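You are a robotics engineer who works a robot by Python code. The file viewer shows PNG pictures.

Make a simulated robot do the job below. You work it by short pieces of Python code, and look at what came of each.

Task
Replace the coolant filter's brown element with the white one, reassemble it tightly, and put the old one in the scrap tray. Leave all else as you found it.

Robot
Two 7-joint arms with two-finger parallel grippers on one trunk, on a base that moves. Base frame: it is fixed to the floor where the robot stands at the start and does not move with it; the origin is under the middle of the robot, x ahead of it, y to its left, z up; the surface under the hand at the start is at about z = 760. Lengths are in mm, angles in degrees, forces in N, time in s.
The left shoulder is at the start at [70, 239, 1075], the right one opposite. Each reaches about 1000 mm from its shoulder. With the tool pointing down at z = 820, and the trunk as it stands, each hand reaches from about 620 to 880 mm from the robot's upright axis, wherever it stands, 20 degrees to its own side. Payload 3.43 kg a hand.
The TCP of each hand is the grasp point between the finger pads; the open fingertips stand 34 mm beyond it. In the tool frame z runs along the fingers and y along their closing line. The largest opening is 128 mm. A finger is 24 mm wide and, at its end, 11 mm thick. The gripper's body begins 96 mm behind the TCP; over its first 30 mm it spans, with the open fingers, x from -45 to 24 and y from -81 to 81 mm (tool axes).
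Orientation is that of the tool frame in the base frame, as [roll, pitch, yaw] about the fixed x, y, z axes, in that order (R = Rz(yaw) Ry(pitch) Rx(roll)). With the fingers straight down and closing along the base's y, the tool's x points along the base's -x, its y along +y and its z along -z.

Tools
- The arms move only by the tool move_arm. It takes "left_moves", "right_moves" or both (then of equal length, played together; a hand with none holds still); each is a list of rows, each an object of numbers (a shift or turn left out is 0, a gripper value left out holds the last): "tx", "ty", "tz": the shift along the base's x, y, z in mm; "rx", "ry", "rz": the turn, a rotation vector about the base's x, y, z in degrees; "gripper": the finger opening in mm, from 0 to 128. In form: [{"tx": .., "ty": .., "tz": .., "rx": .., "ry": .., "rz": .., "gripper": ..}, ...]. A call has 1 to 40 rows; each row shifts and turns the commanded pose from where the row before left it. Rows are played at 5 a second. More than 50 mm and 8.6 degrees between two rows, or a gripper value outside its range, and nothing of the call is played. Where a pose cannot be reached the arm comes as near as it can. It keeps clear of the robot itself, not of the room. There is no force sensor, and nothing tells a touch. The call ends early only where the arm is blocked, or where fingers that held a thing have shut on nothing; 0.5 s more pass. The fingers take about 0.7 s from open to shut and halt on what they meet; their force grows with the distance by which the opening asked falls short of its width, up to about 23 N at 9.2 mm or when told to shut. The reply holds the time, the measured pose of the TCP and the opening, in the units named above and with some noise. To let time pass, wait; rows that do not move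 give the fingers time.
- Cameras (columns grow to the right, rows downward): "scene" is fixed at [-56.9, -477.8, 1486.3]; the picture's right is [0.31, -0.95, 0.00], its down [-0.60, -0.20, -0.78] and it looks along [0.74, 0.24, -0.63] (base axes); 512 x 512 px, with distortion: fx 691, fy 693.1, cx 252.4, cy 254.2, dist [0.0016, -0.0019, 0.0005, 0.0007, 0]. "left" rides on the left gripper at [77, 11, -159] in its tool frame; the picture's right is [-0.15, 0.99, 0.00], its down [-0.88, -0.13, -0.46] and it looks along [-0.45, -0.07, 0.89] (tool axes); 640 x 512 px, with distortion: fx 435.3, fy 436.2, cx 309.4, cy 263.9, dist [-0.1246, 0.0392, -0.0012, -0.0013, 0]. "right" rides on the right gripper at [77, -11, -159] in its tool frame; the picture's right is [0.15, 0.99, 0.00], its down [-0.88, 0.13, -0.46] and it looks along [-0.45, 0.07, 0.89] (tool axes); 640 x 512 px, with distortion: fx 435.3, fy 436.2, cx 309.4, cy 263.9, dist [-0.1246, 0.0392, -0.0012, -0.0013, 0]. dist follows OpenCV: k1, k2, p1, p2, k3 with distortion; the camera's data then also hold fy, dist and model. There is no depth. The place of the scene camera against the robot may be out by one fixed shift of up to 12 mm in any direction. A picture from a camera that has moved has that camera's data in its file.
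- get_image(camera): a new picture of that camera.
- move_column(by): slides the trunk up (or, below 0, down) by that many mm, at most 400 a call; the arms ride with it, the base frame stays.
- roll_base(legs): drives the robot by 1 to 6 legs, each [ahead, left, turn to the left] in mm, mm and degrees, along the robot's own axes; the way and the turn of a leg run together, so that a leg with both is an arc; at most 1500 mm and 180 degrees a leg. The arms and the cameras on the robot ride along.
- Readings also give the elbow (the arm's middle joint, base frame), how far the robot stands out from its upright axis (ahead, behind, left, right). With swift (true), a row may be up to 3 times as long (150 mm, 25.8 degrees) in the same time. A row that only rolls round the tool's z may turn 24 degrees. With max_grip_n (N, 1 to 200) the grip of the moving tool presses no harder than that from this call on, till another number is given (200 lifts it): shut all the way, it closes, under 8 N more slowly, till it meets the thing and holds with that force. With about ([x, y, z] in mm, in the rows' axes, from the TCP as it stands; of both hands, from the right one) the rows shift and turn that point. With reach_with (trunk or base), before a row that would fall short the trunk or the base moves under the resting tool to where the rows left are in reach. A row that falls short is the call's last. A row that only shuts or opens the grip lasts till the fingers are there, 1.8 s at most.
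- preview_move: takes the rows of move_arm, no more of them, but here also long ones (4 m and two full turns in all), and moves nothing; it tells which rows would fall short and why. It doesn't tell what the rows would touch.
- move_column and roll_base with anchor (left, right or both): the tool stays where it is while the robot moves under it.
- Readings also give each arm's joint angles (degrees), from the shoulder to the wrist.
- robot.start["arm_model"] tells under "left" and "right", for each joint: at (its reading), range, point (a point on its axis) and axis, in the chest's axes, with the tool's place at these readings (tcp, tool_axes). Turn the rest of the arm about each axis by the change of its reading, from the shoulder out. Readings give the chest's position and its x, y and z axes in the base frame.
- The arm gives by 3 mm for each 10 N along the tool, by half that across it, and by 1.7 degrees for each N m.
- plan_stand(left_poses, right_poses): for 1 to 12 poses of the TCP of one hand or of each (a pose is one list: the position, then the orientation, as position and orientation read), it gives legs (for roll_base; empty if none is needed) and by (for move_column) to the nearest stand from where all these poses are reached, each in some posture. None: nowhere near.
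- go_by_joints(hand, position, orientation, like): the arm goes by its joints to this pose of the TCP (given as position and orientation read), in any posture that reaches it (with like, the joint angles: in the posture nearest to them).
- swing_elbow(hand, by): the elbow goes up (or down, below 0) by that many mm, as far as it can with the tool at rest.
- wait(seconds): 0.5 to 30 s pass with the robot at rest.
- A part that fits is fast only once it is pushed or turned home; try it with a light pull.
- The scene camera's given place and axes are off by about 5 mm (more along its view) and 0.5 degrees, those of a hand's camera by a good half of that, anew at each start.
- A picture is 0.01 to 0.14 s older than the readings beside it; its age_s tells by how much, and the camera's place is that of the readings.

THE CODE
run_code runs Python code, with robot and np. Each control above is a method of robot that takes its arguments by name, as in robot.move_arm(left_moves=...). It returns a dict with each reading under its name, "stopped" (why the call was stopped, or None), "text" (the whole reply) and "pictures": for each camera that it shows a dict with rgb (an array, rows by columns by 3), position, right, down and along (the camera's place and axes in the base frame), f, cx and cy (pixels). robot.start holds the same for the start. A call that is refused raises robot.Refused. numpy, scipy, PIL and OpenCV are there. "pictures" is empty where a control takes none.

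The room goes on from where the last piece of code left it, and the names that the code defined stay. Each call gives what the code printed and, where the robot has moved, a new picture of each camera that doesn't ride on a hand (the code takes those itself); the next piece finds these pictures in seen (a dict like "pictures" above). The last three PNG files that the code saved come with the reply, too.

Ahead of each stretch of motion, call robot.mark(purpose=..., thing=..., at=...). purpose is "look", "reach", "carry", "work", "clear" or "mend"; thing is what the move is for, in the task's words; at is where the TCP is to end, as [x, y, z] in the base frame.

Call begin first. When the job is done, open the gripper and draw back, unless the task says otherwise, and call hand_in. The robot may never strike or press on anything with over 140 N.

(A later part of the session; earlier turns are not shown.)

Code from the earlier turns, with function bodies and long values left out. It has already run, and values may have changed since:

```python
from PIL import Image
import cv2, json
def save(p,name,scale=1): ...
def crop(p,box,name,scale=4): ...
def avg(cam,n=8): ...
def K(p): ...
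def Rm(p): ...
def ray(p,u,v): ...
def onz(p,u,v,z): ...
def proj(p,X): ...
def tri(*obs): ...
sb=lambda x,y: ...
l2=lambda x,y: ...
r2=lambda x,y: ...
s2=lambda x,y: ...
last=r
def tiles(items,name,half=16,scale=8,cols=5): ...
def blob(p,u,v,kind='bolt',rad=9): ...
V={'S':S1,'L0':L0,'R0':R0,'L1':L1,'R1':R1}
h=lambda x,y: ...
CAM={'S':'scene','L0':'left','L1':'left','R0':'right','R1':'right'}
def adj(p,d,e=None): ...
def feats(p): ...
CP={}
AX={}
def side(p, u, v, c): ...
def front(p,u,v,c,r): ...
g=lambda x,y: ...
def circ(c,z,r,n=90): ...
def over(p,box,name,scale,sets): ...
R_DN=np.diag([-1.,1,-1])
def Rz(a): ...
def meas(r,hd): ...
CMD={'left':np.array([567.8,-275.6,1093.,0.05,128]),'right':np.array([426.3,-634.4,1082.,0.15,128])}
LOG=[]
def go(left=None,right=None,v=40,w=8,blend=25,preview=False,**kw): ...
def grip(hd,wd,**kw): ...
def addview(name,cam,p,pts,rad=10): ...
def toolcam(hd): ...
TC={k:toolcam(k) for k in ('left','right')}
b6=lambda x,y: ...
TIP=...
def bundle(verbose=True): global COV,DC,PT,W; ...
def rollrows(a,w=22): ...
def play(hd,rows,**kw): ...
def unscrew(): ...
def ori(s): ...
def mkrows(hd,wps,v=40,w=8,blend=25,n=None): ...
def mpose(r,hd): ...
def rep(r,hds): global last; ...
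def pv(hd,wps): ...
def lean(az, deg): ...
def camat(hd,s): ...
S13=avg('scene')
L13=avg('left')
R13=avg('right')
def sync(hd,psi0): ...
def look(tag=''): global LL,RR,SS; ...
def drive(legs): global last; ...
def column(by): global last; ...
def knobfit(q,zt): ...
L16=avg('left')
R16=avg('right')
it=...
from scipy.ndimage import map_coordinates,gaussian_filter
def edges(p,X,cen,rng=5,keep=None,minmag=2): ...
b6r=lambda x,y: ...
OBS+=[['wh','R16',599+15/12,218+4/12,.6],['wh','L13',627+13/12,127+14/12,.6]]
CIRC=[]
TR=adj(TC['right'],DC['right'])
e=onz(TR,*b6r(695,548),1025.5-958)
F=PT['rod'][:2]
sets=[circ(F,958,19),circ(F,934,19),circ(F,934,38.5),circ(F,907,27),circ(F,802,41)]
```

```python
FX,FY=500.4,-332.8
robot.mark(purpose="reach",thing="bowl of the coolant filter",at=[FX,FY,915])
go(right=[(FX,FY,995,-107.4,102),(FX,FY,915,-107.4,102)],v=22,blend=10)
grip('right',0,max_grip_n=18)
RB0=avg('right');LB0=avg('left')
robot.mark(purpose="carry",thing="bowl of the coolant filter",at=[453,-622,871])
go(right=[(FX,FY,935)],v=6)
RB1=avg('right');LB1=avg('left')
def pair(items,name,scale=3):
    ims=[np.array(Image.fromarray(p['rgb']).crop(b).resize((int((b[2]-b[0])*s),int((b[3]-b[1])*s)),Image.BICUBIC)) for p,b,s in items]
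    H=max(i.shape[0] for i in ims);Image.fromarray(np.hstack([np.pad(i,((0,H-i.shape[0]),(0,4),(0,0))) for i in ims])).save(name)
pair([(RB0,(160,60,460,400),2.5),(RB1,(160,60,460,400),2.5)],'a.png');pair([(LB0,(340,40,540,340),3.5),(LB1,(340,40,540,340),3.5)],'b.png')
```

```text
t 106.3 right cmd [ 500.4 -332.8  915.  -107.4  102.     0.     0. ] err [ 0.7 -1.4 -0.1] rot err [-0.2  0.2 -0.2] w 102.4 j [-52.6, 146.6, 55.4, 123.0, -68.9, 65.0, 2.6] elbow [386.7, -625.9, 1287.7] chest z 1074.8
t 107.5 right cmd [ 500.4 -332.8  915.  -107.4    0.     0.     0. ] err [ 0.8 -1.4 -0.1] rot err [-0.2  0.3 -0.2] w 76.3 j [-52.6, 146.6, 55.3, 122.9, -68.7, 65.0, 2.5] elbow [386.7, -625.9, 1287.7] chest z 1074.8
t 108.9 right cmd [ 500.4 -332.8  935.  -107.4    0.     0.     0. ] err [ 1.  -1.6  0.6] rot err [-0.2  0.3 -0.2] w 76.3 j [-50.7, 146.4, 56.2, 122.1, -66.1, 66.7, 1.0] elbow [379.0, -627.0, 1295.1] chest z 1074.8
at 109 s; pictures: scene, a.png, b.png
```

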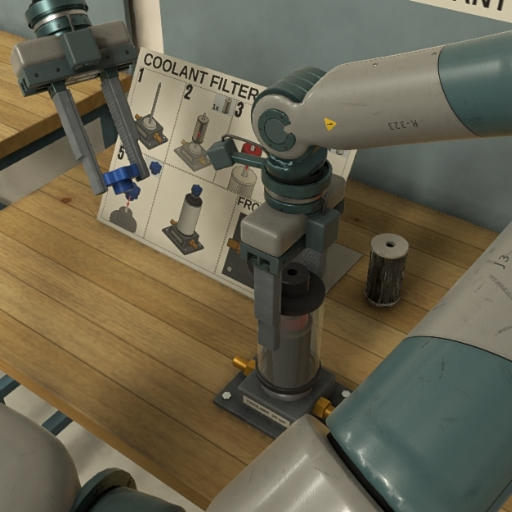

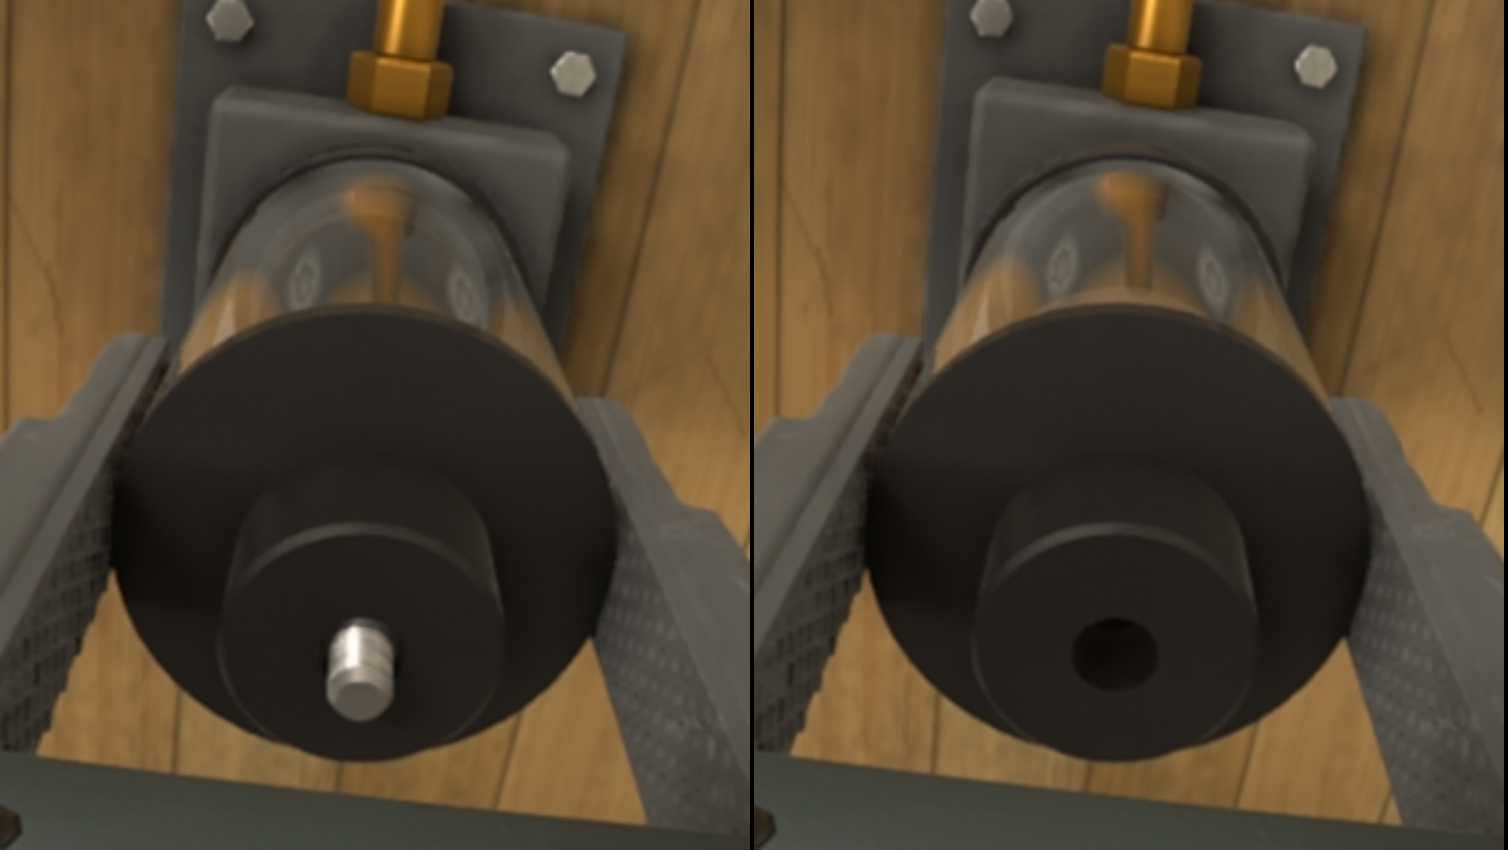

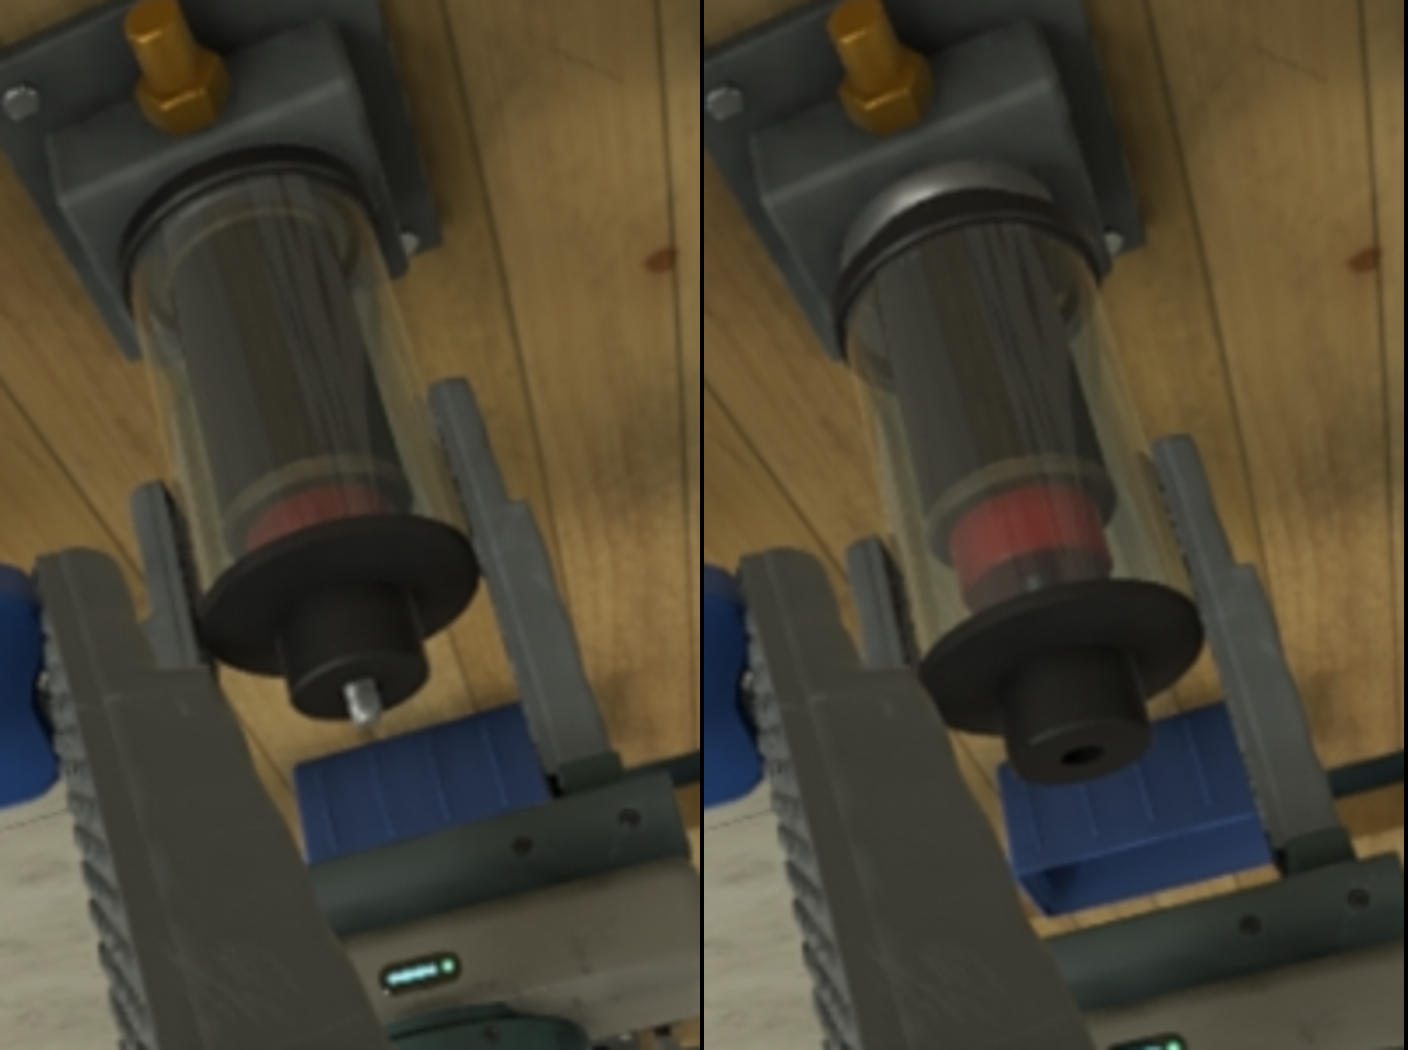

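```python
def seq(hd,parts,**kw):
    # several stretches in one call
    keep=CMD[hd].copy();rows=[]
    for wps,o in parts:
        rr,end=mkrows(hd,wps,**o);rows+=rr;CMD[hd]=end
    CMD[hd]=keep
    t=robot.preview_move(**{hd+'_moves':rows})['text']
    if 'fall short' in t: raise Exception(t)
    r=robot.move_arm(**{hd+'_moves':rows},**kw);CMD[hd]=end;rep(r,[hd])
    if r['stopped']: raise Exception('stopped')
    return r
BX,BY=465,-630
seq('right',[([(FX,FY,1125),(BX,BY,1080),(BX,BY,880)],dict(v=32,blend=[25,100])),([(BX,BY,871)],dict(v=7))])
RB2=avg('right');LB2=avg('left')
pair([(RB1,(160,60,460,400),2.5),(RB2,(160,60,460,400),2.5)],'a.png');crop(LB2,(320,0,640,340),'b.png',4)
```

```text
t 114.0 right cmd [ 465.  -630.   871.  -107.4    0.     0.     0. ] err [ 2.5 -2.5  4.1] rot err [-0.3  0.2 -0.2] w 76.3 j [-47.3, 103.8, 46.9, 120.5, -82.7, 84.4, -32.5] elbow [185.8, -818.3, 1143.0] chest z 1074.6
at 114 s; pictures: scene, a.png, b.png
```

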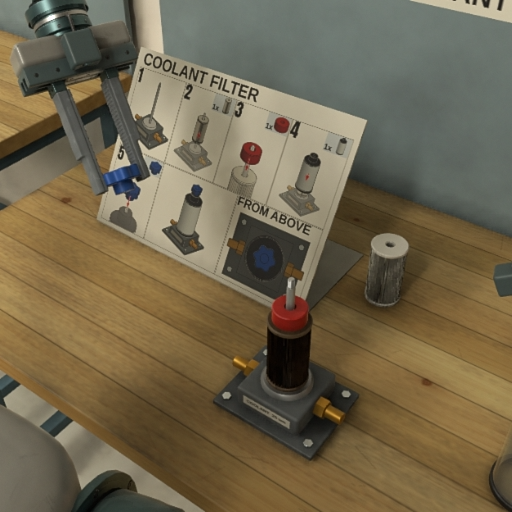

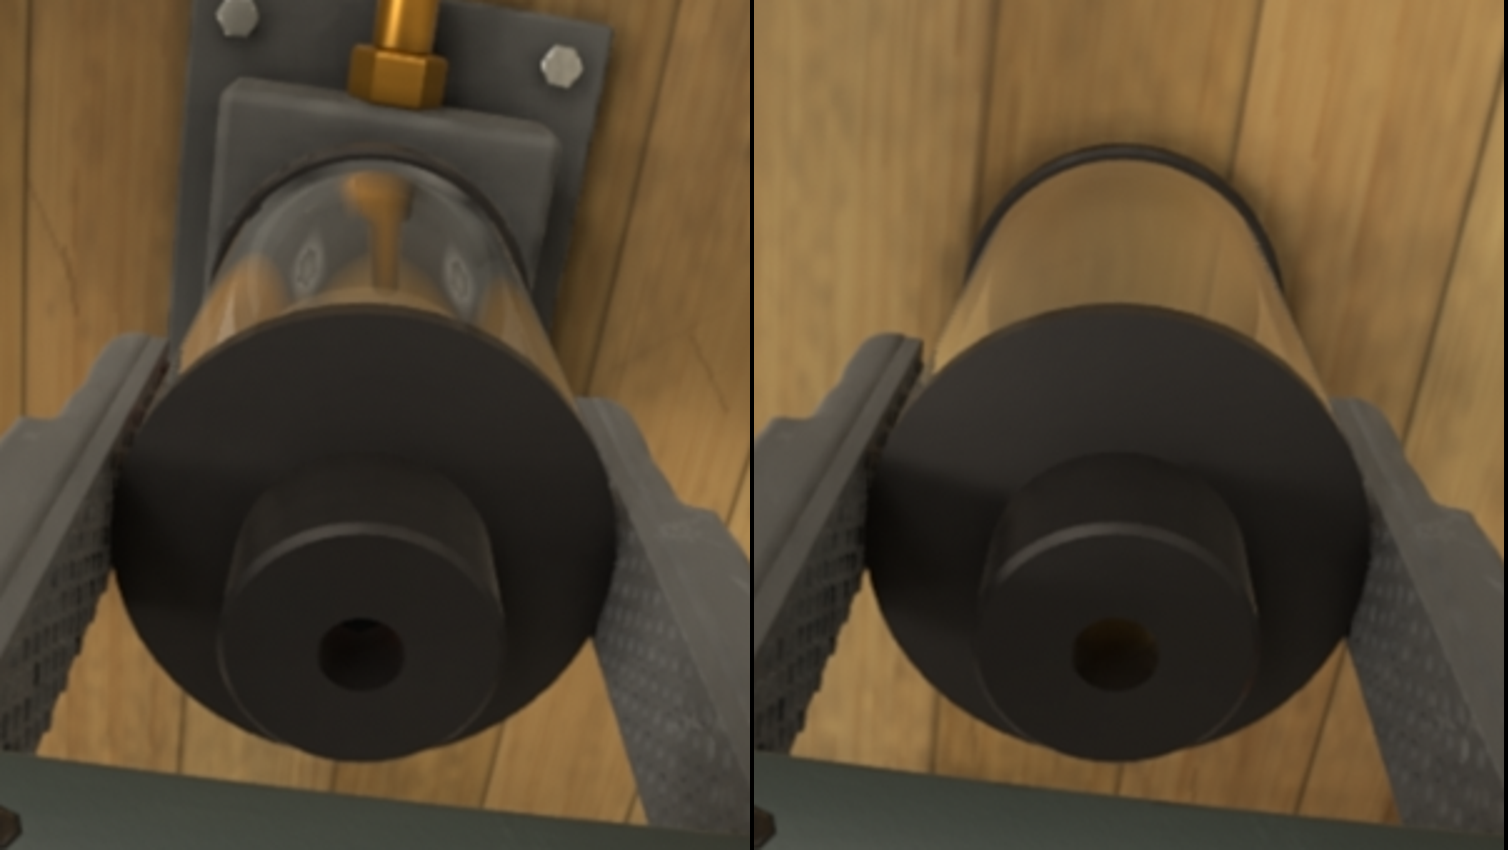

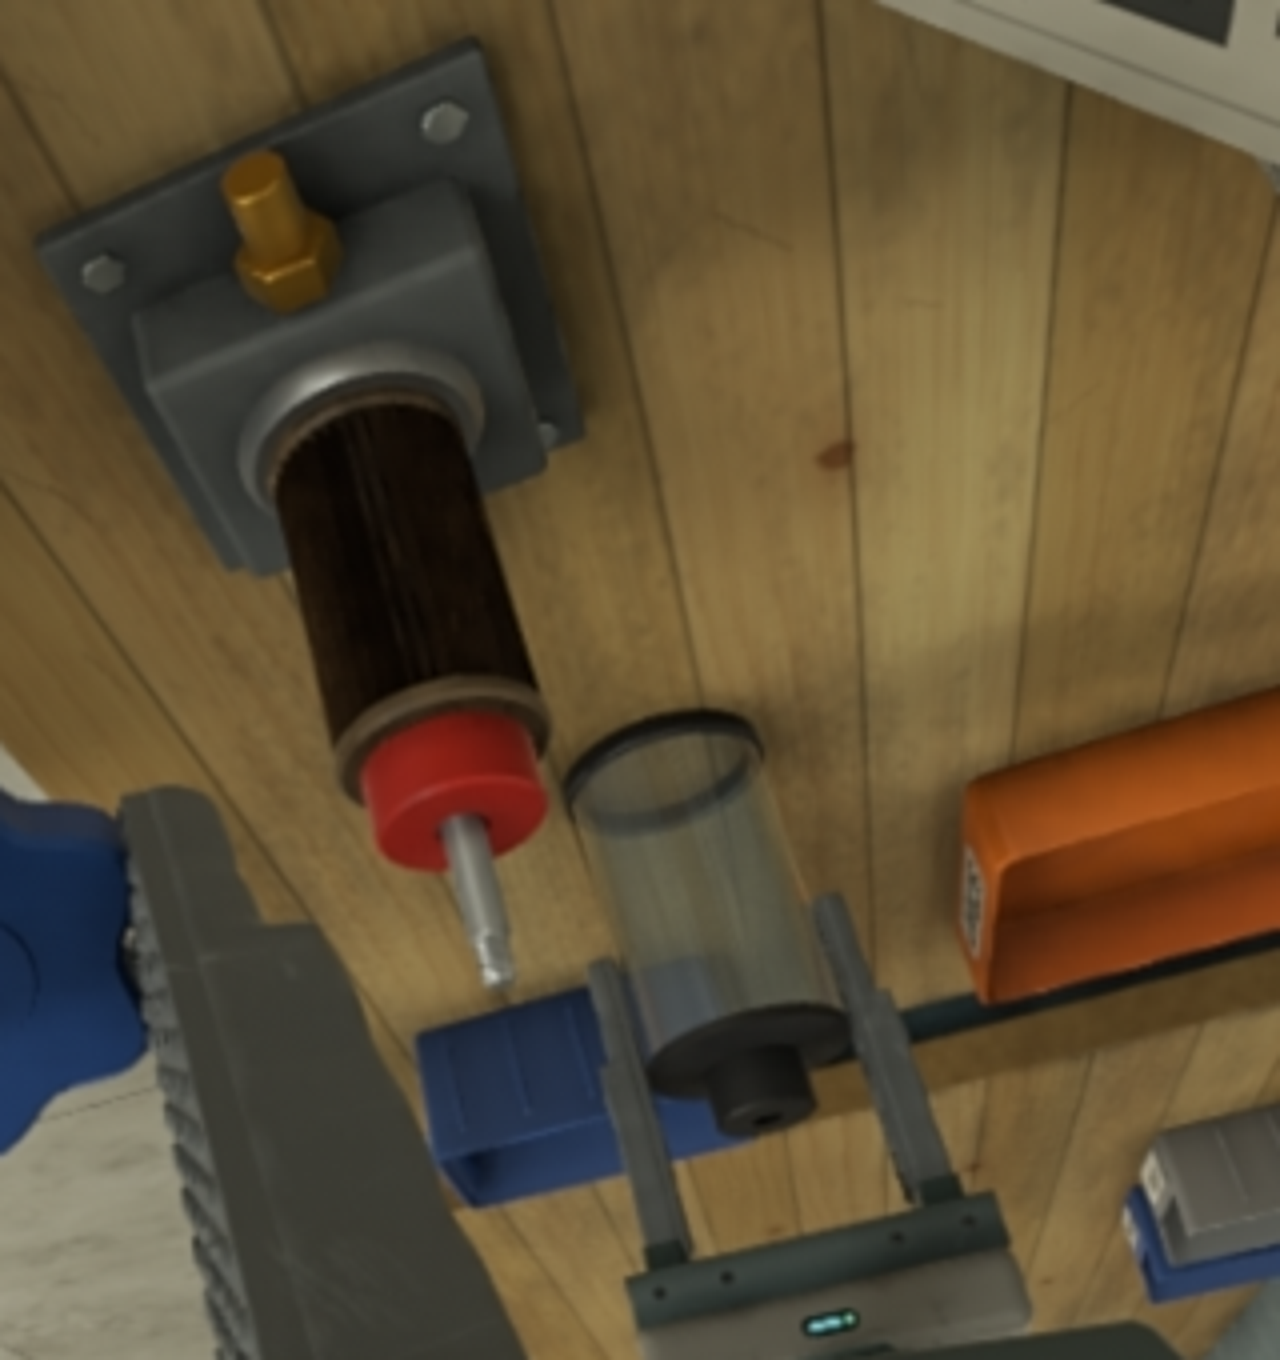

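```python
SB2=avg('scene')
go(right=[(BX,BY,869)],v=7)
RB3=avg('right');LB3=avg('left');SB3=avg('scene')
def shift(a,b,box):
    A,B=[cv2.cvtColor(p['rgb'],cv2.COLOR_RGB2GRAY)[box[1]:box[3],box[0]:box[2]].astype(np.float32) for p in (a,b)]
    cc,M=cv2.findTransformECC(A,B,np.eye(2,3,dtype=np.float32),cv2.MOTION_TRANSLATION,(3,100,1e-6),None,3);return np.round(M[:,2].astype(float),2).tolist(),round(cc,3)
print(shift(LB2,LB3,(480,240,540,290)),shift(LB2,LB3,(340,20,460,120)),shift(SB2,SB3,(480,440,512,512)),RB2['position'],RB3['position'],RB0['position'],RB1['position'])
sets=[circ(F,907,20.5),circ(F,926,20.5),circ(F,907,27.3),circ(F,807,27.3),circ(F,801,35)]
over(dict(W['L16'],rgb=LB3['rgb']),(350,50,500,270),'a.png',6,sets);over(dict(W['S'],rgb=SB3['rgb']),(230,260,350,420),'b.png',7,sets)
```

```text
t 114.4 right cmd [ 465.  -630.   869.  -107.4    0.     0.     0. ] err [ 2.6 -2.5  6. ] rot err [-0.3  0.2 -0.2] w 76.3 j [-47.3, 103.8, 46.9, 120.4, -82.7, 84.3, -32.6] elbow [185.8, -818.3, 1143.0] chest z 1074.5
([0.01, 0.15], 0.995) ([-0.03, 0.2], 0.997) ([-0.02, -0.01], 1.0) [ 480.5 -554.3 1035.2] [ 480.4 -554.3 1035.1] [ 513.6 -256.1 1074.8] [ 514.5 -256.  1094.5]
at 114 s; pictures: scene, a.png, b.png
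```

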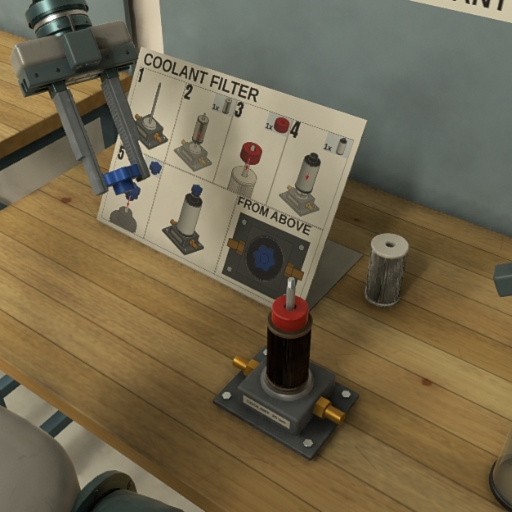

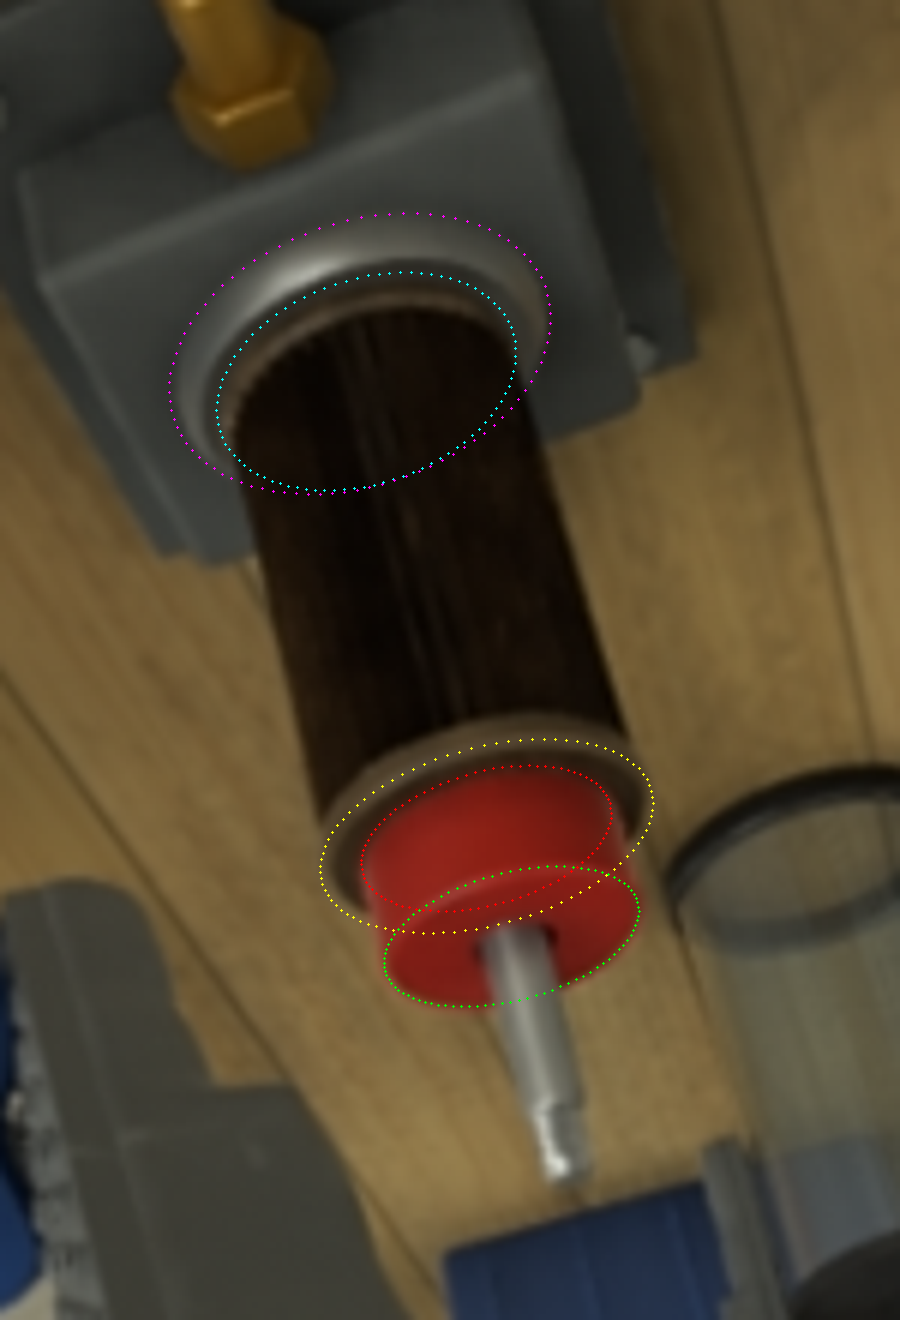

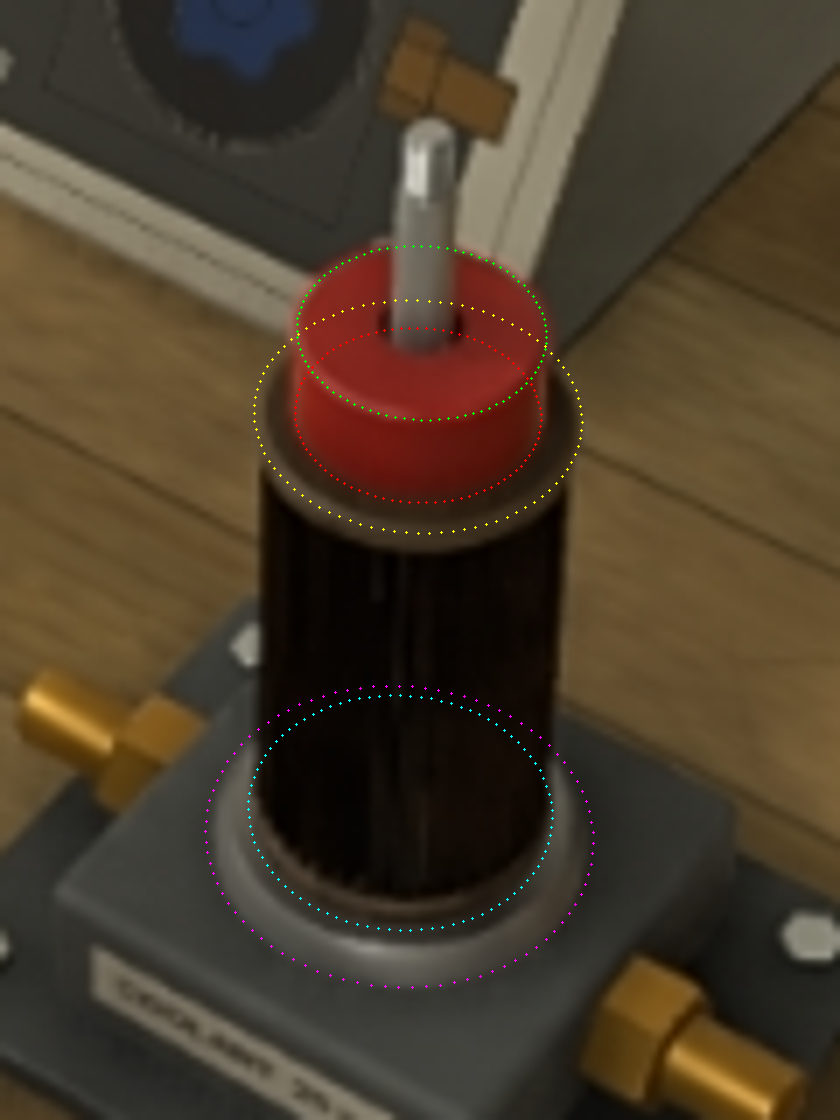

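```python
robot.mark(purpose="clear",thing="bowl of the coolant filter",at=[BX,BY,874])
play('right',[dict(tz=5),dict(gripper=108)])
RB4=avg('right',4)
robot.mark(purpose="reach",thing="red spacer of the coolant filter",at=[FX,FY,944])
go(right=[(BX+15,BY+60,935),(FX-12,FY-50,985,None,84),(FX,FY,975,None,72),(FX,FY,944,None,66)],v=36,blend=40)
RS0=avg('right');LS0=avg('left')
pair([(RB4,(160,60,460,400),2.5),(RS0,(160,60,460,400),2.5)],'a.png');crop(LS0,(340,40,540,340),'b.png',3.5)
```

```text
t 115.3 right cmd [ 465.  -630.   874.  -107.4  108.     0.     0. ] err [ 1.2 -2.2  1.7] rot err [-0.2  0.2 -0.1] w 108.3 j [-47.1, 103.7, 46.8, 120.6, -82.7, 84.4, -32.5] elbow [185.8, -818.3, 1143.0] chest z 1074.3
t 118.3 right cmd [ 500.4 -332.8  944.  -107.4   66.     0.     0. ] err [ 1.2 -2.4  0.5] rot err [-0.1  0.   0. ] w 64.9 j [-52.0, 145.1, 59.6, 122.0, -66.6, 69.8, 1.6] elbow [381.1, -633.2, 1288.3] chest z 1074.2
at 118 s; pictures: scene, a.png, b.png
```

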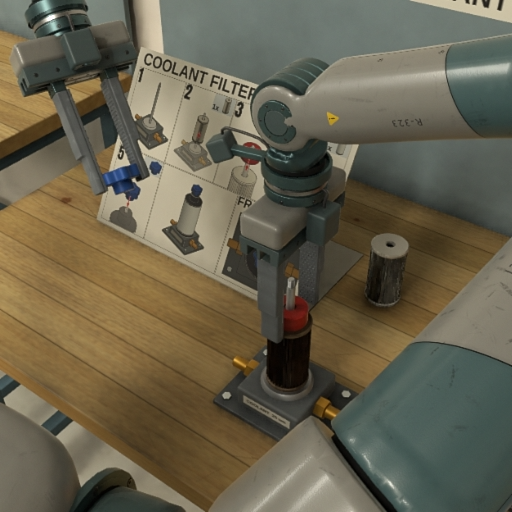

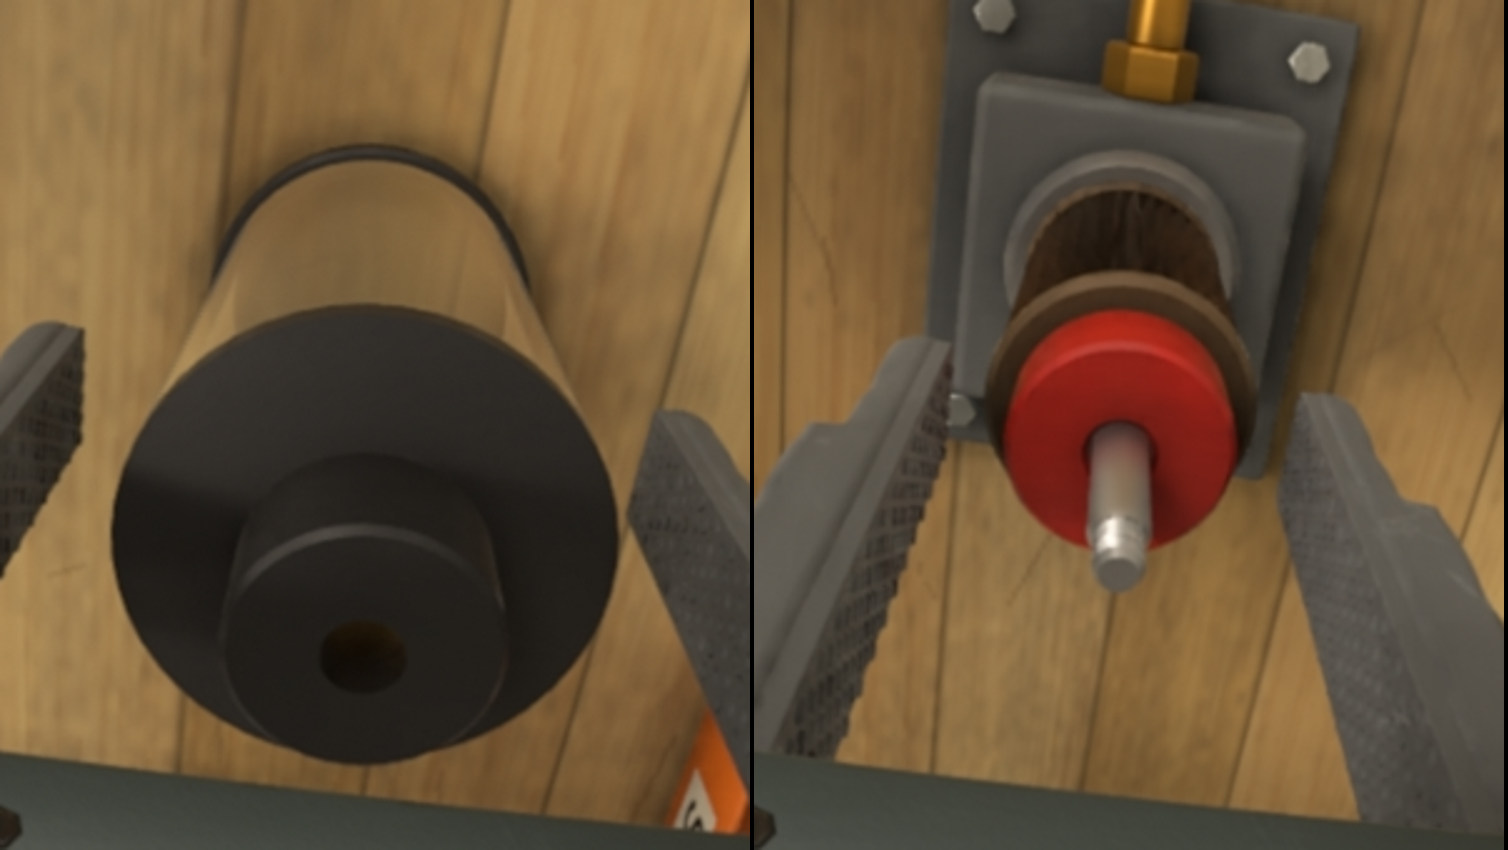

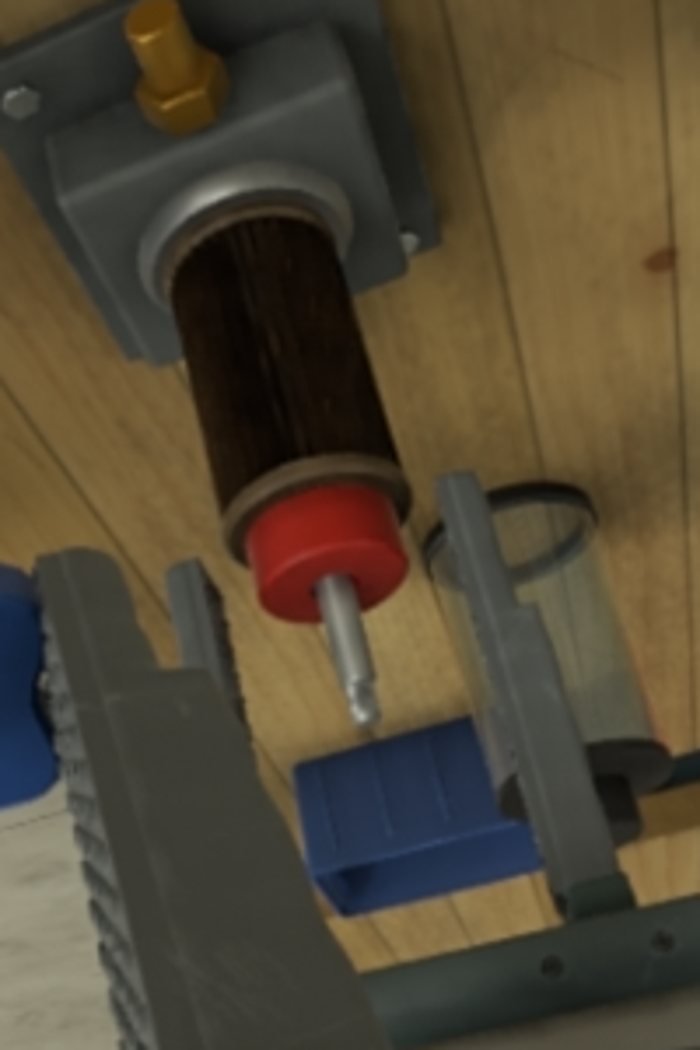

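```python
pr=lambda x,y:(160+(x%754)/2.5-.5,60+y/2.5-.5)
print('rod in tool',onz(TR,*pr(1118,571),944.5-969.5),'spacer',onz(TR,*pr(1120,450),944.5-926),'at bowl grip',onz(TR,*pr(360,700),915-969.5),onz(TR,*pr(1114,654),915-958))
grip('right',0,max_grip_n=14)
RS1=avg('right',4)
SX,SY=505,-490
robot.mark(purpose="carry",thing="red spacer of the coolant filter",at=[SX,SY,797])
seq('right',[([(FX,FY+.6,1016)],dict(v=12)),([(FX,FY,1032),(SX,SY+30,1010),(SX,SY,940),(SX,SY,806)],dict(v=34,blend=[8,50,30])),([(SX,SY,796.5)],dict(v=7))])
RS2=avg('right');LS2=avg('left')
pair([(RS1,(160,60,460,400),2.5),(RS2,(160,60,460,400),2.5)],'a.png');crop(LS2,(340,40,640,340),'b.png',3.5)
```

```text
rod in tool [  1.8  -0.3 -25. ] spacer [ 1.6 -0.3 18.5] at bowl grip [  0.9  -0.4 -54.5] [ -0.3  -0.4 -43. ]
t 119.7 right cmd [ 500.4 -332.8  944.  -107.4    0.     0.     0. ] err [ 1.2 -2.5  0.9] rot err [-0.2  0.1  0. ] w 41.8 j [-52.0, 145.1, 59.7, 121.9, -66.4, 69.9, 1.4] elbow [381.1, -633.2, 1288.3] chest z 1074.2
t 124.7 right cmd [ 505.  -490.   796.5 -107.4    0.     0.     0. ] err [ 0.9 -1.3  1.1] rot err [-0.3  0.2  0.1] w 41.5 j [-56.6, 130.2, 37.4, 122.9, -85.0, 57.8, -11.1] elbow [336.7, -727.3, 1214.7] chest z 1073.1
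at 125 s; pictures: scene, a.png, b.png
```

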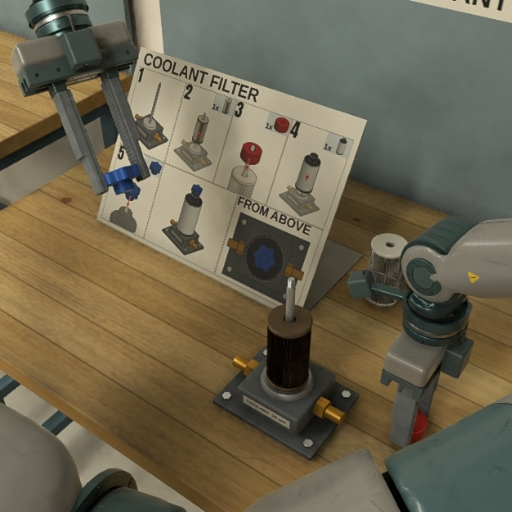

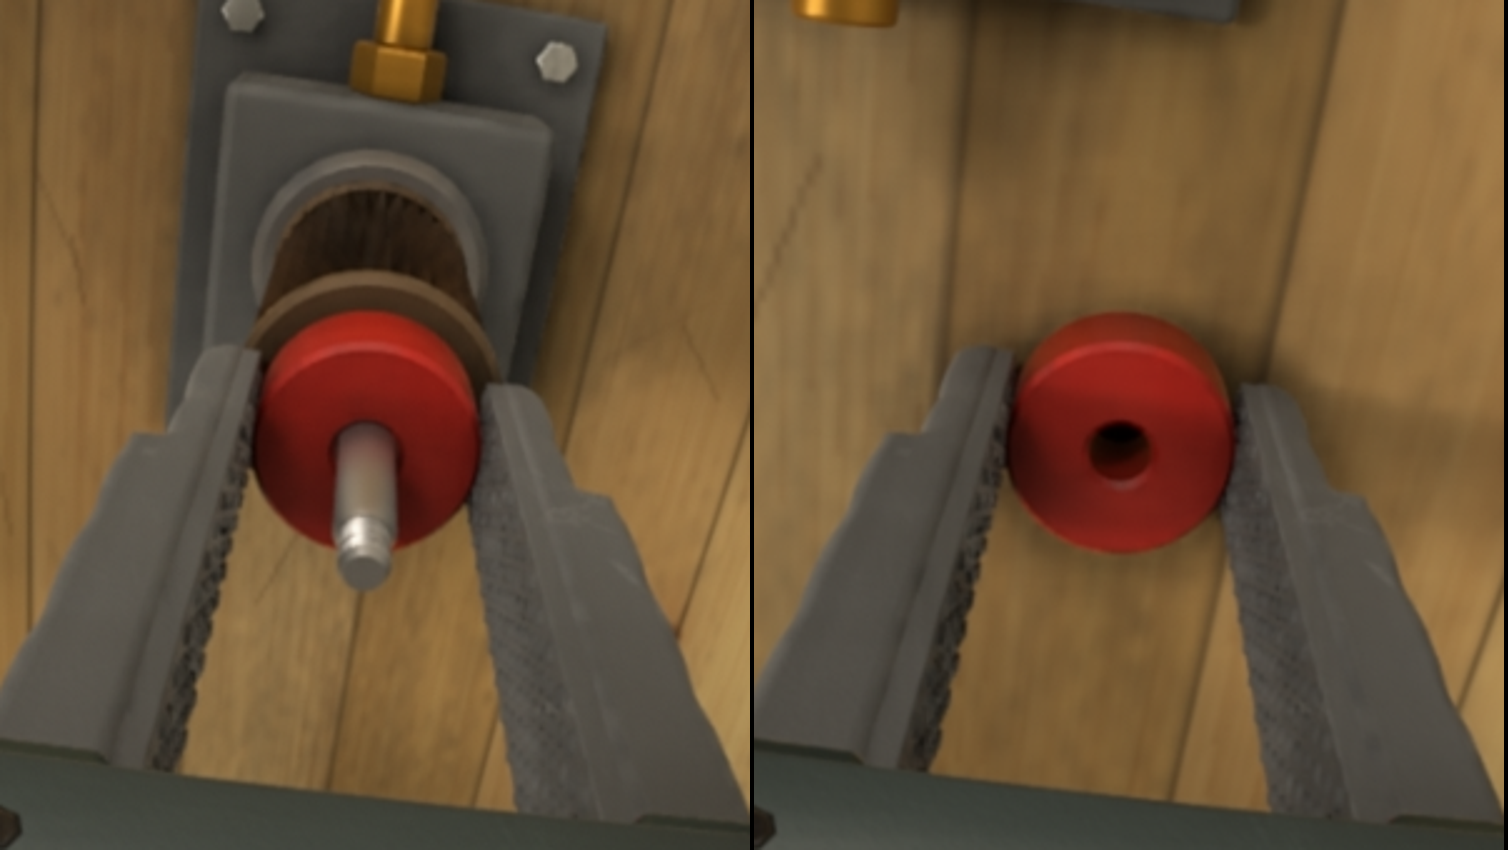

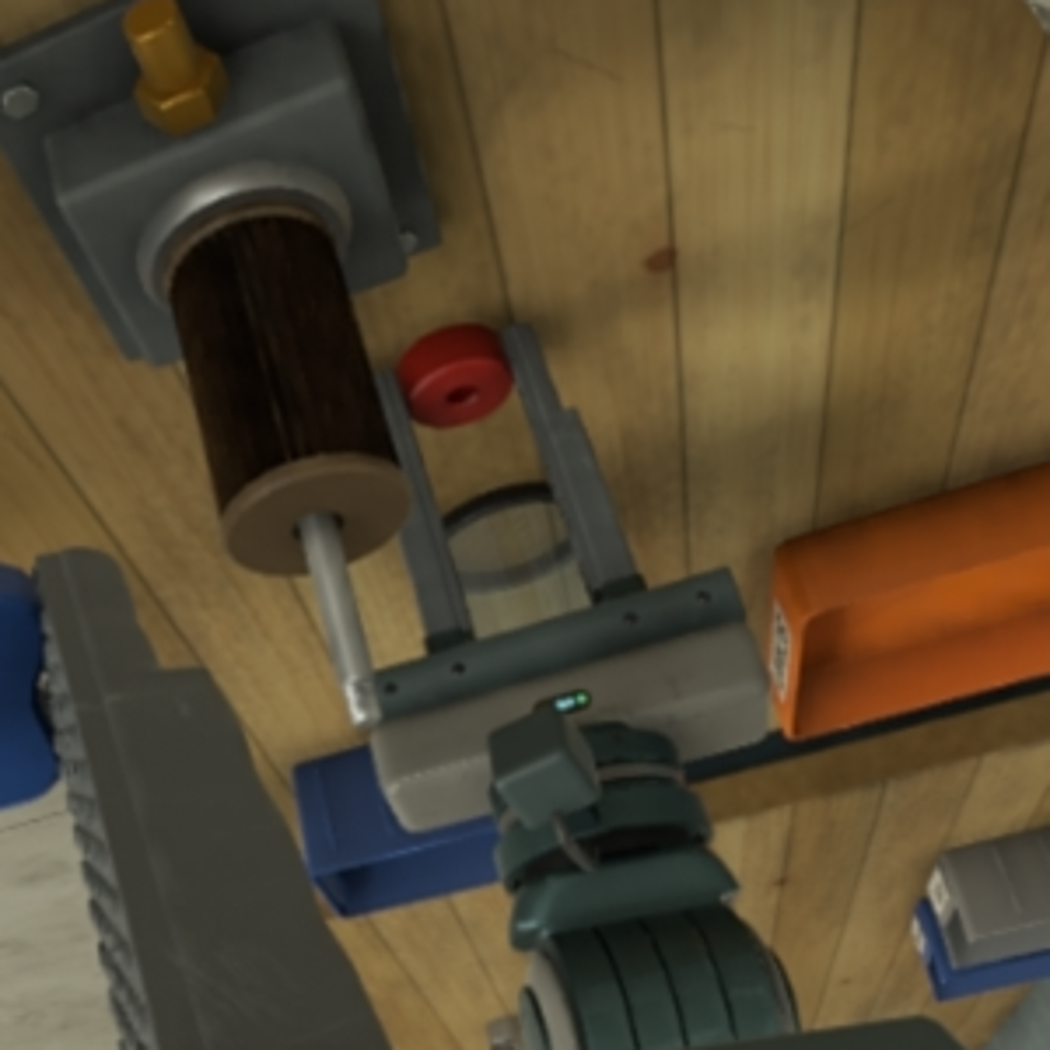

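```python
robot.mark(purpose="clear",thing="red spacer of the coolant filter",at=[SX,SY,870])
grip('right',66);RS3=avg('right',4)
LN=lean(-107.4,22)
EX,EY=500.6,-331.4
robot.mark(purpose="reach",thing="brown element",at=[EX,EY,885])
go(right=[(SX,SY,880,None,78),(EX-17,EY-55,905,None,86,*lean(-107.4,19)),(EX,EY,885,None,82,*LN)],v=32,blend=[45,30])
RE0=avg('right');LE0=avg('left')
pair([(RS3,(160,60,460,400),2.5),(RE0,(160,60,460,400),2.5)],'a.png');crop(LE0,(340,40,640,340),'b.png',3.5)
```

```text
t 125.7 right cmd [ 505.  -490.   796.5 -107.4   66.     0.     0. ] err [ 0.9 -2.5  0.7] rot err [-0.3  0.2  0.1] w 65.7 j [-56.6, 130.1, 37.3, 122.9, -85.0, 57.8, -11.3] elbow [338.5, -726.4, 1213.1] chest z 1073.1
t 128.2 right cmd [ 500.6 -331.4  885.  -107.4   82.    21.    -6.6] err [ 1.7 -1.9  1.7] rot err [-0.4  0.  -0.1] w 80.7 j [-53.6, 134.7, 48.8, 130.1, -78.9, 42.7, 0.5] elbow [348.5, -698.8, 1249.0] chest z 1073.3
at 128 s; pictures: scene, a.png, b.png
```

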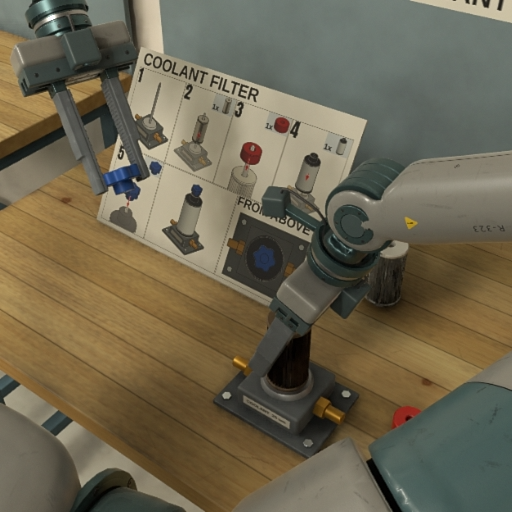

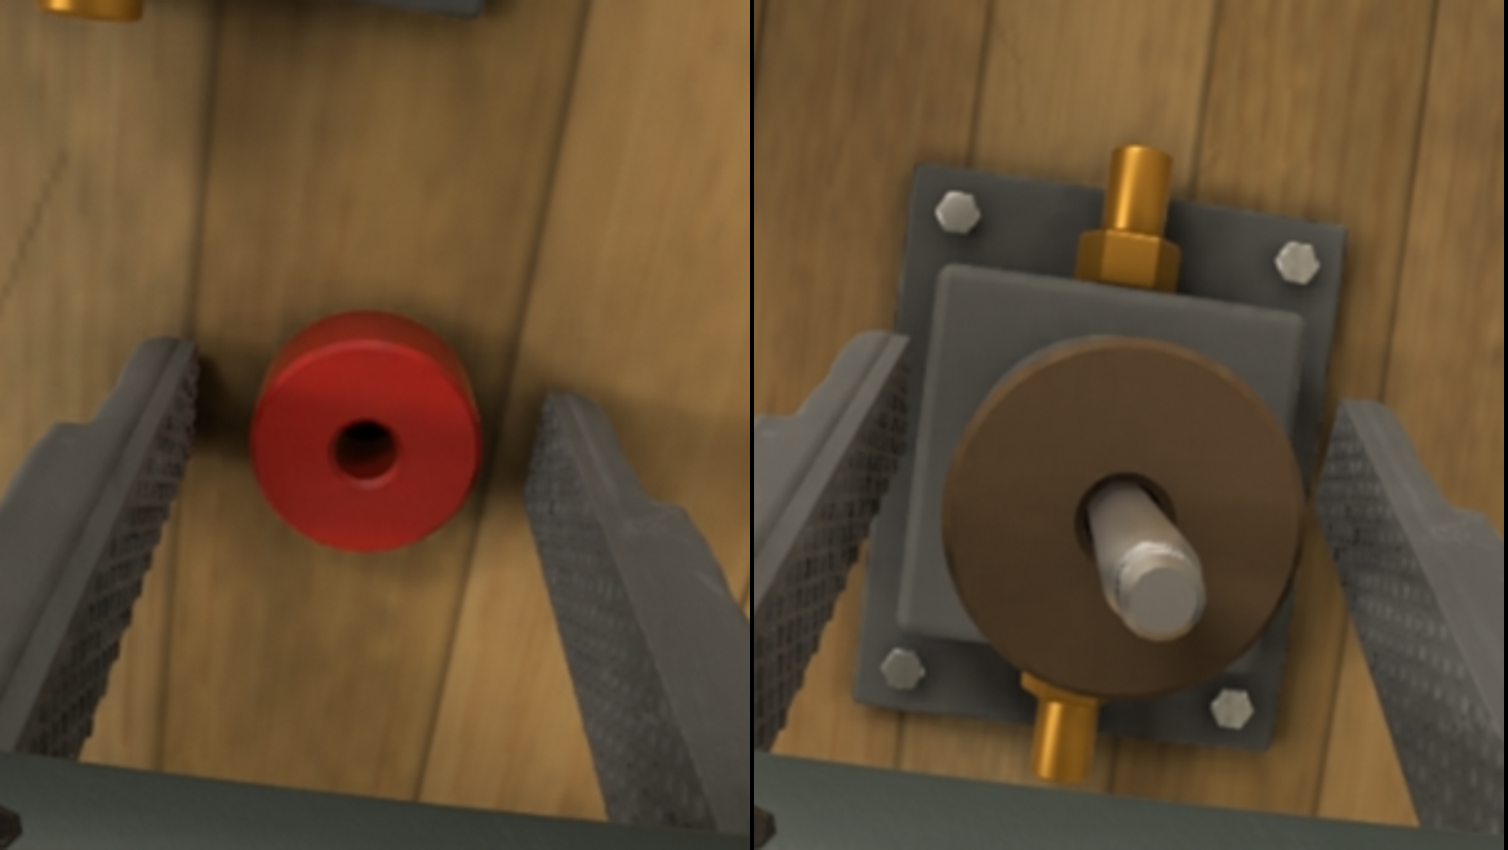

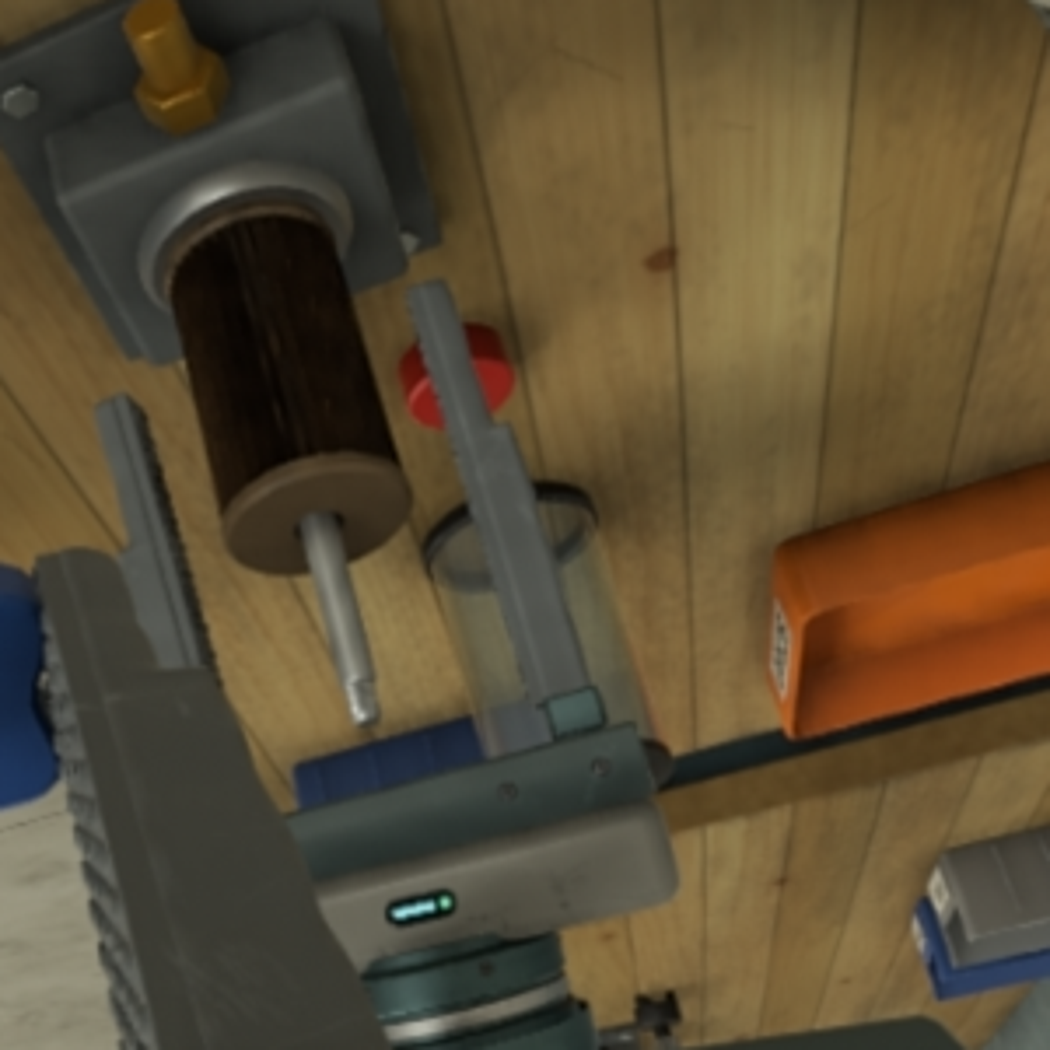

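```python
def rel(hd,u,dz,s=None):
    # offset from the TCP (base axes) of a pixel lying dz above the TCP
    s=(CMD[hd] if s is None else s).copy();s[:3]=0;return onz(camat(hd,s),*u,dz)
print('rod',rel('right',pr(1160,598),969.5-886.5),'elem',rel('right',pr(1125,521),907-886.5))
grip('right',0,max_grip_n=14)
RE1=avg('right',4);LE1=avg('left',4)
robot.mark(purpose="carry",thing="brown element",at=[630,-864,842])
go(right=[(EX-.5,EY,925)],v=9)
RE2=avg('right',4);print(shift(RE1,RE2,(230,230,262,310)))
if abs(last['right_gripper_width']-LOG[-2][4]['right_gripper_width'])<1.5 and np.abs(shift(RE1,RE2,(230,230,262,310))[0][0])<2:
    go(right=[(EX-.5,EY,1030)],v=16)
RE3=avg('right');LE3=avg('left');SE3=avg('scene')
pair([(RE1,(160,60,460,400),2.5),(RE3,(160,60,460,400),2.5)],'a.png');crop(LE3,(340,40,640,380),'b.png',3.5)
```

```text
rod [-0.6 -1.4 83. ] elem [-0.3 -0.7 20.5]
t 129.6 right cmd [ 500.6 -331.4  885.  -107.4    0.    21.    -6.6] err [ 1.6 -1.8  1.7] rot err [-0.3  0.2 -0.2] w 53.9 j [-53.6, 134.7, 48.9, 130.0, -78.5, 42.7, 0.3] elbow [351.4, -698.3, 1245.0] chest z 1073.3
t 131.4 right cmd [ 500.1 -331.4  925.  -107.4    0.    21.    -6.6] err [ 1.9 -1.8  0. ] rot err [-0.2  0.3 -0.1] w 53.9 j [-49.6, 133.9, 51.1, 129.1, -71.4, 46.4, -3.3] elbow [333.0, -701.6, 1262.2] chest z 1073.3
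([-0.05, -0.26], 0.934)
t 133.7 right cmd [ 500.1 -331.4 1030.  -107.4    0.    21.    -6.6] err [ 1.6 -1.8 -0.8] rot err [-0.2  0.3 -0.1] w 53.9 j [-42.4, 132.8, 59.4, 123.3, -56.9, 58.5, -9.2] elbow [302.0, -705.9, 1294.6] chest z 1074.5
at 134 s; pictures: scene, a.png, b.png
```

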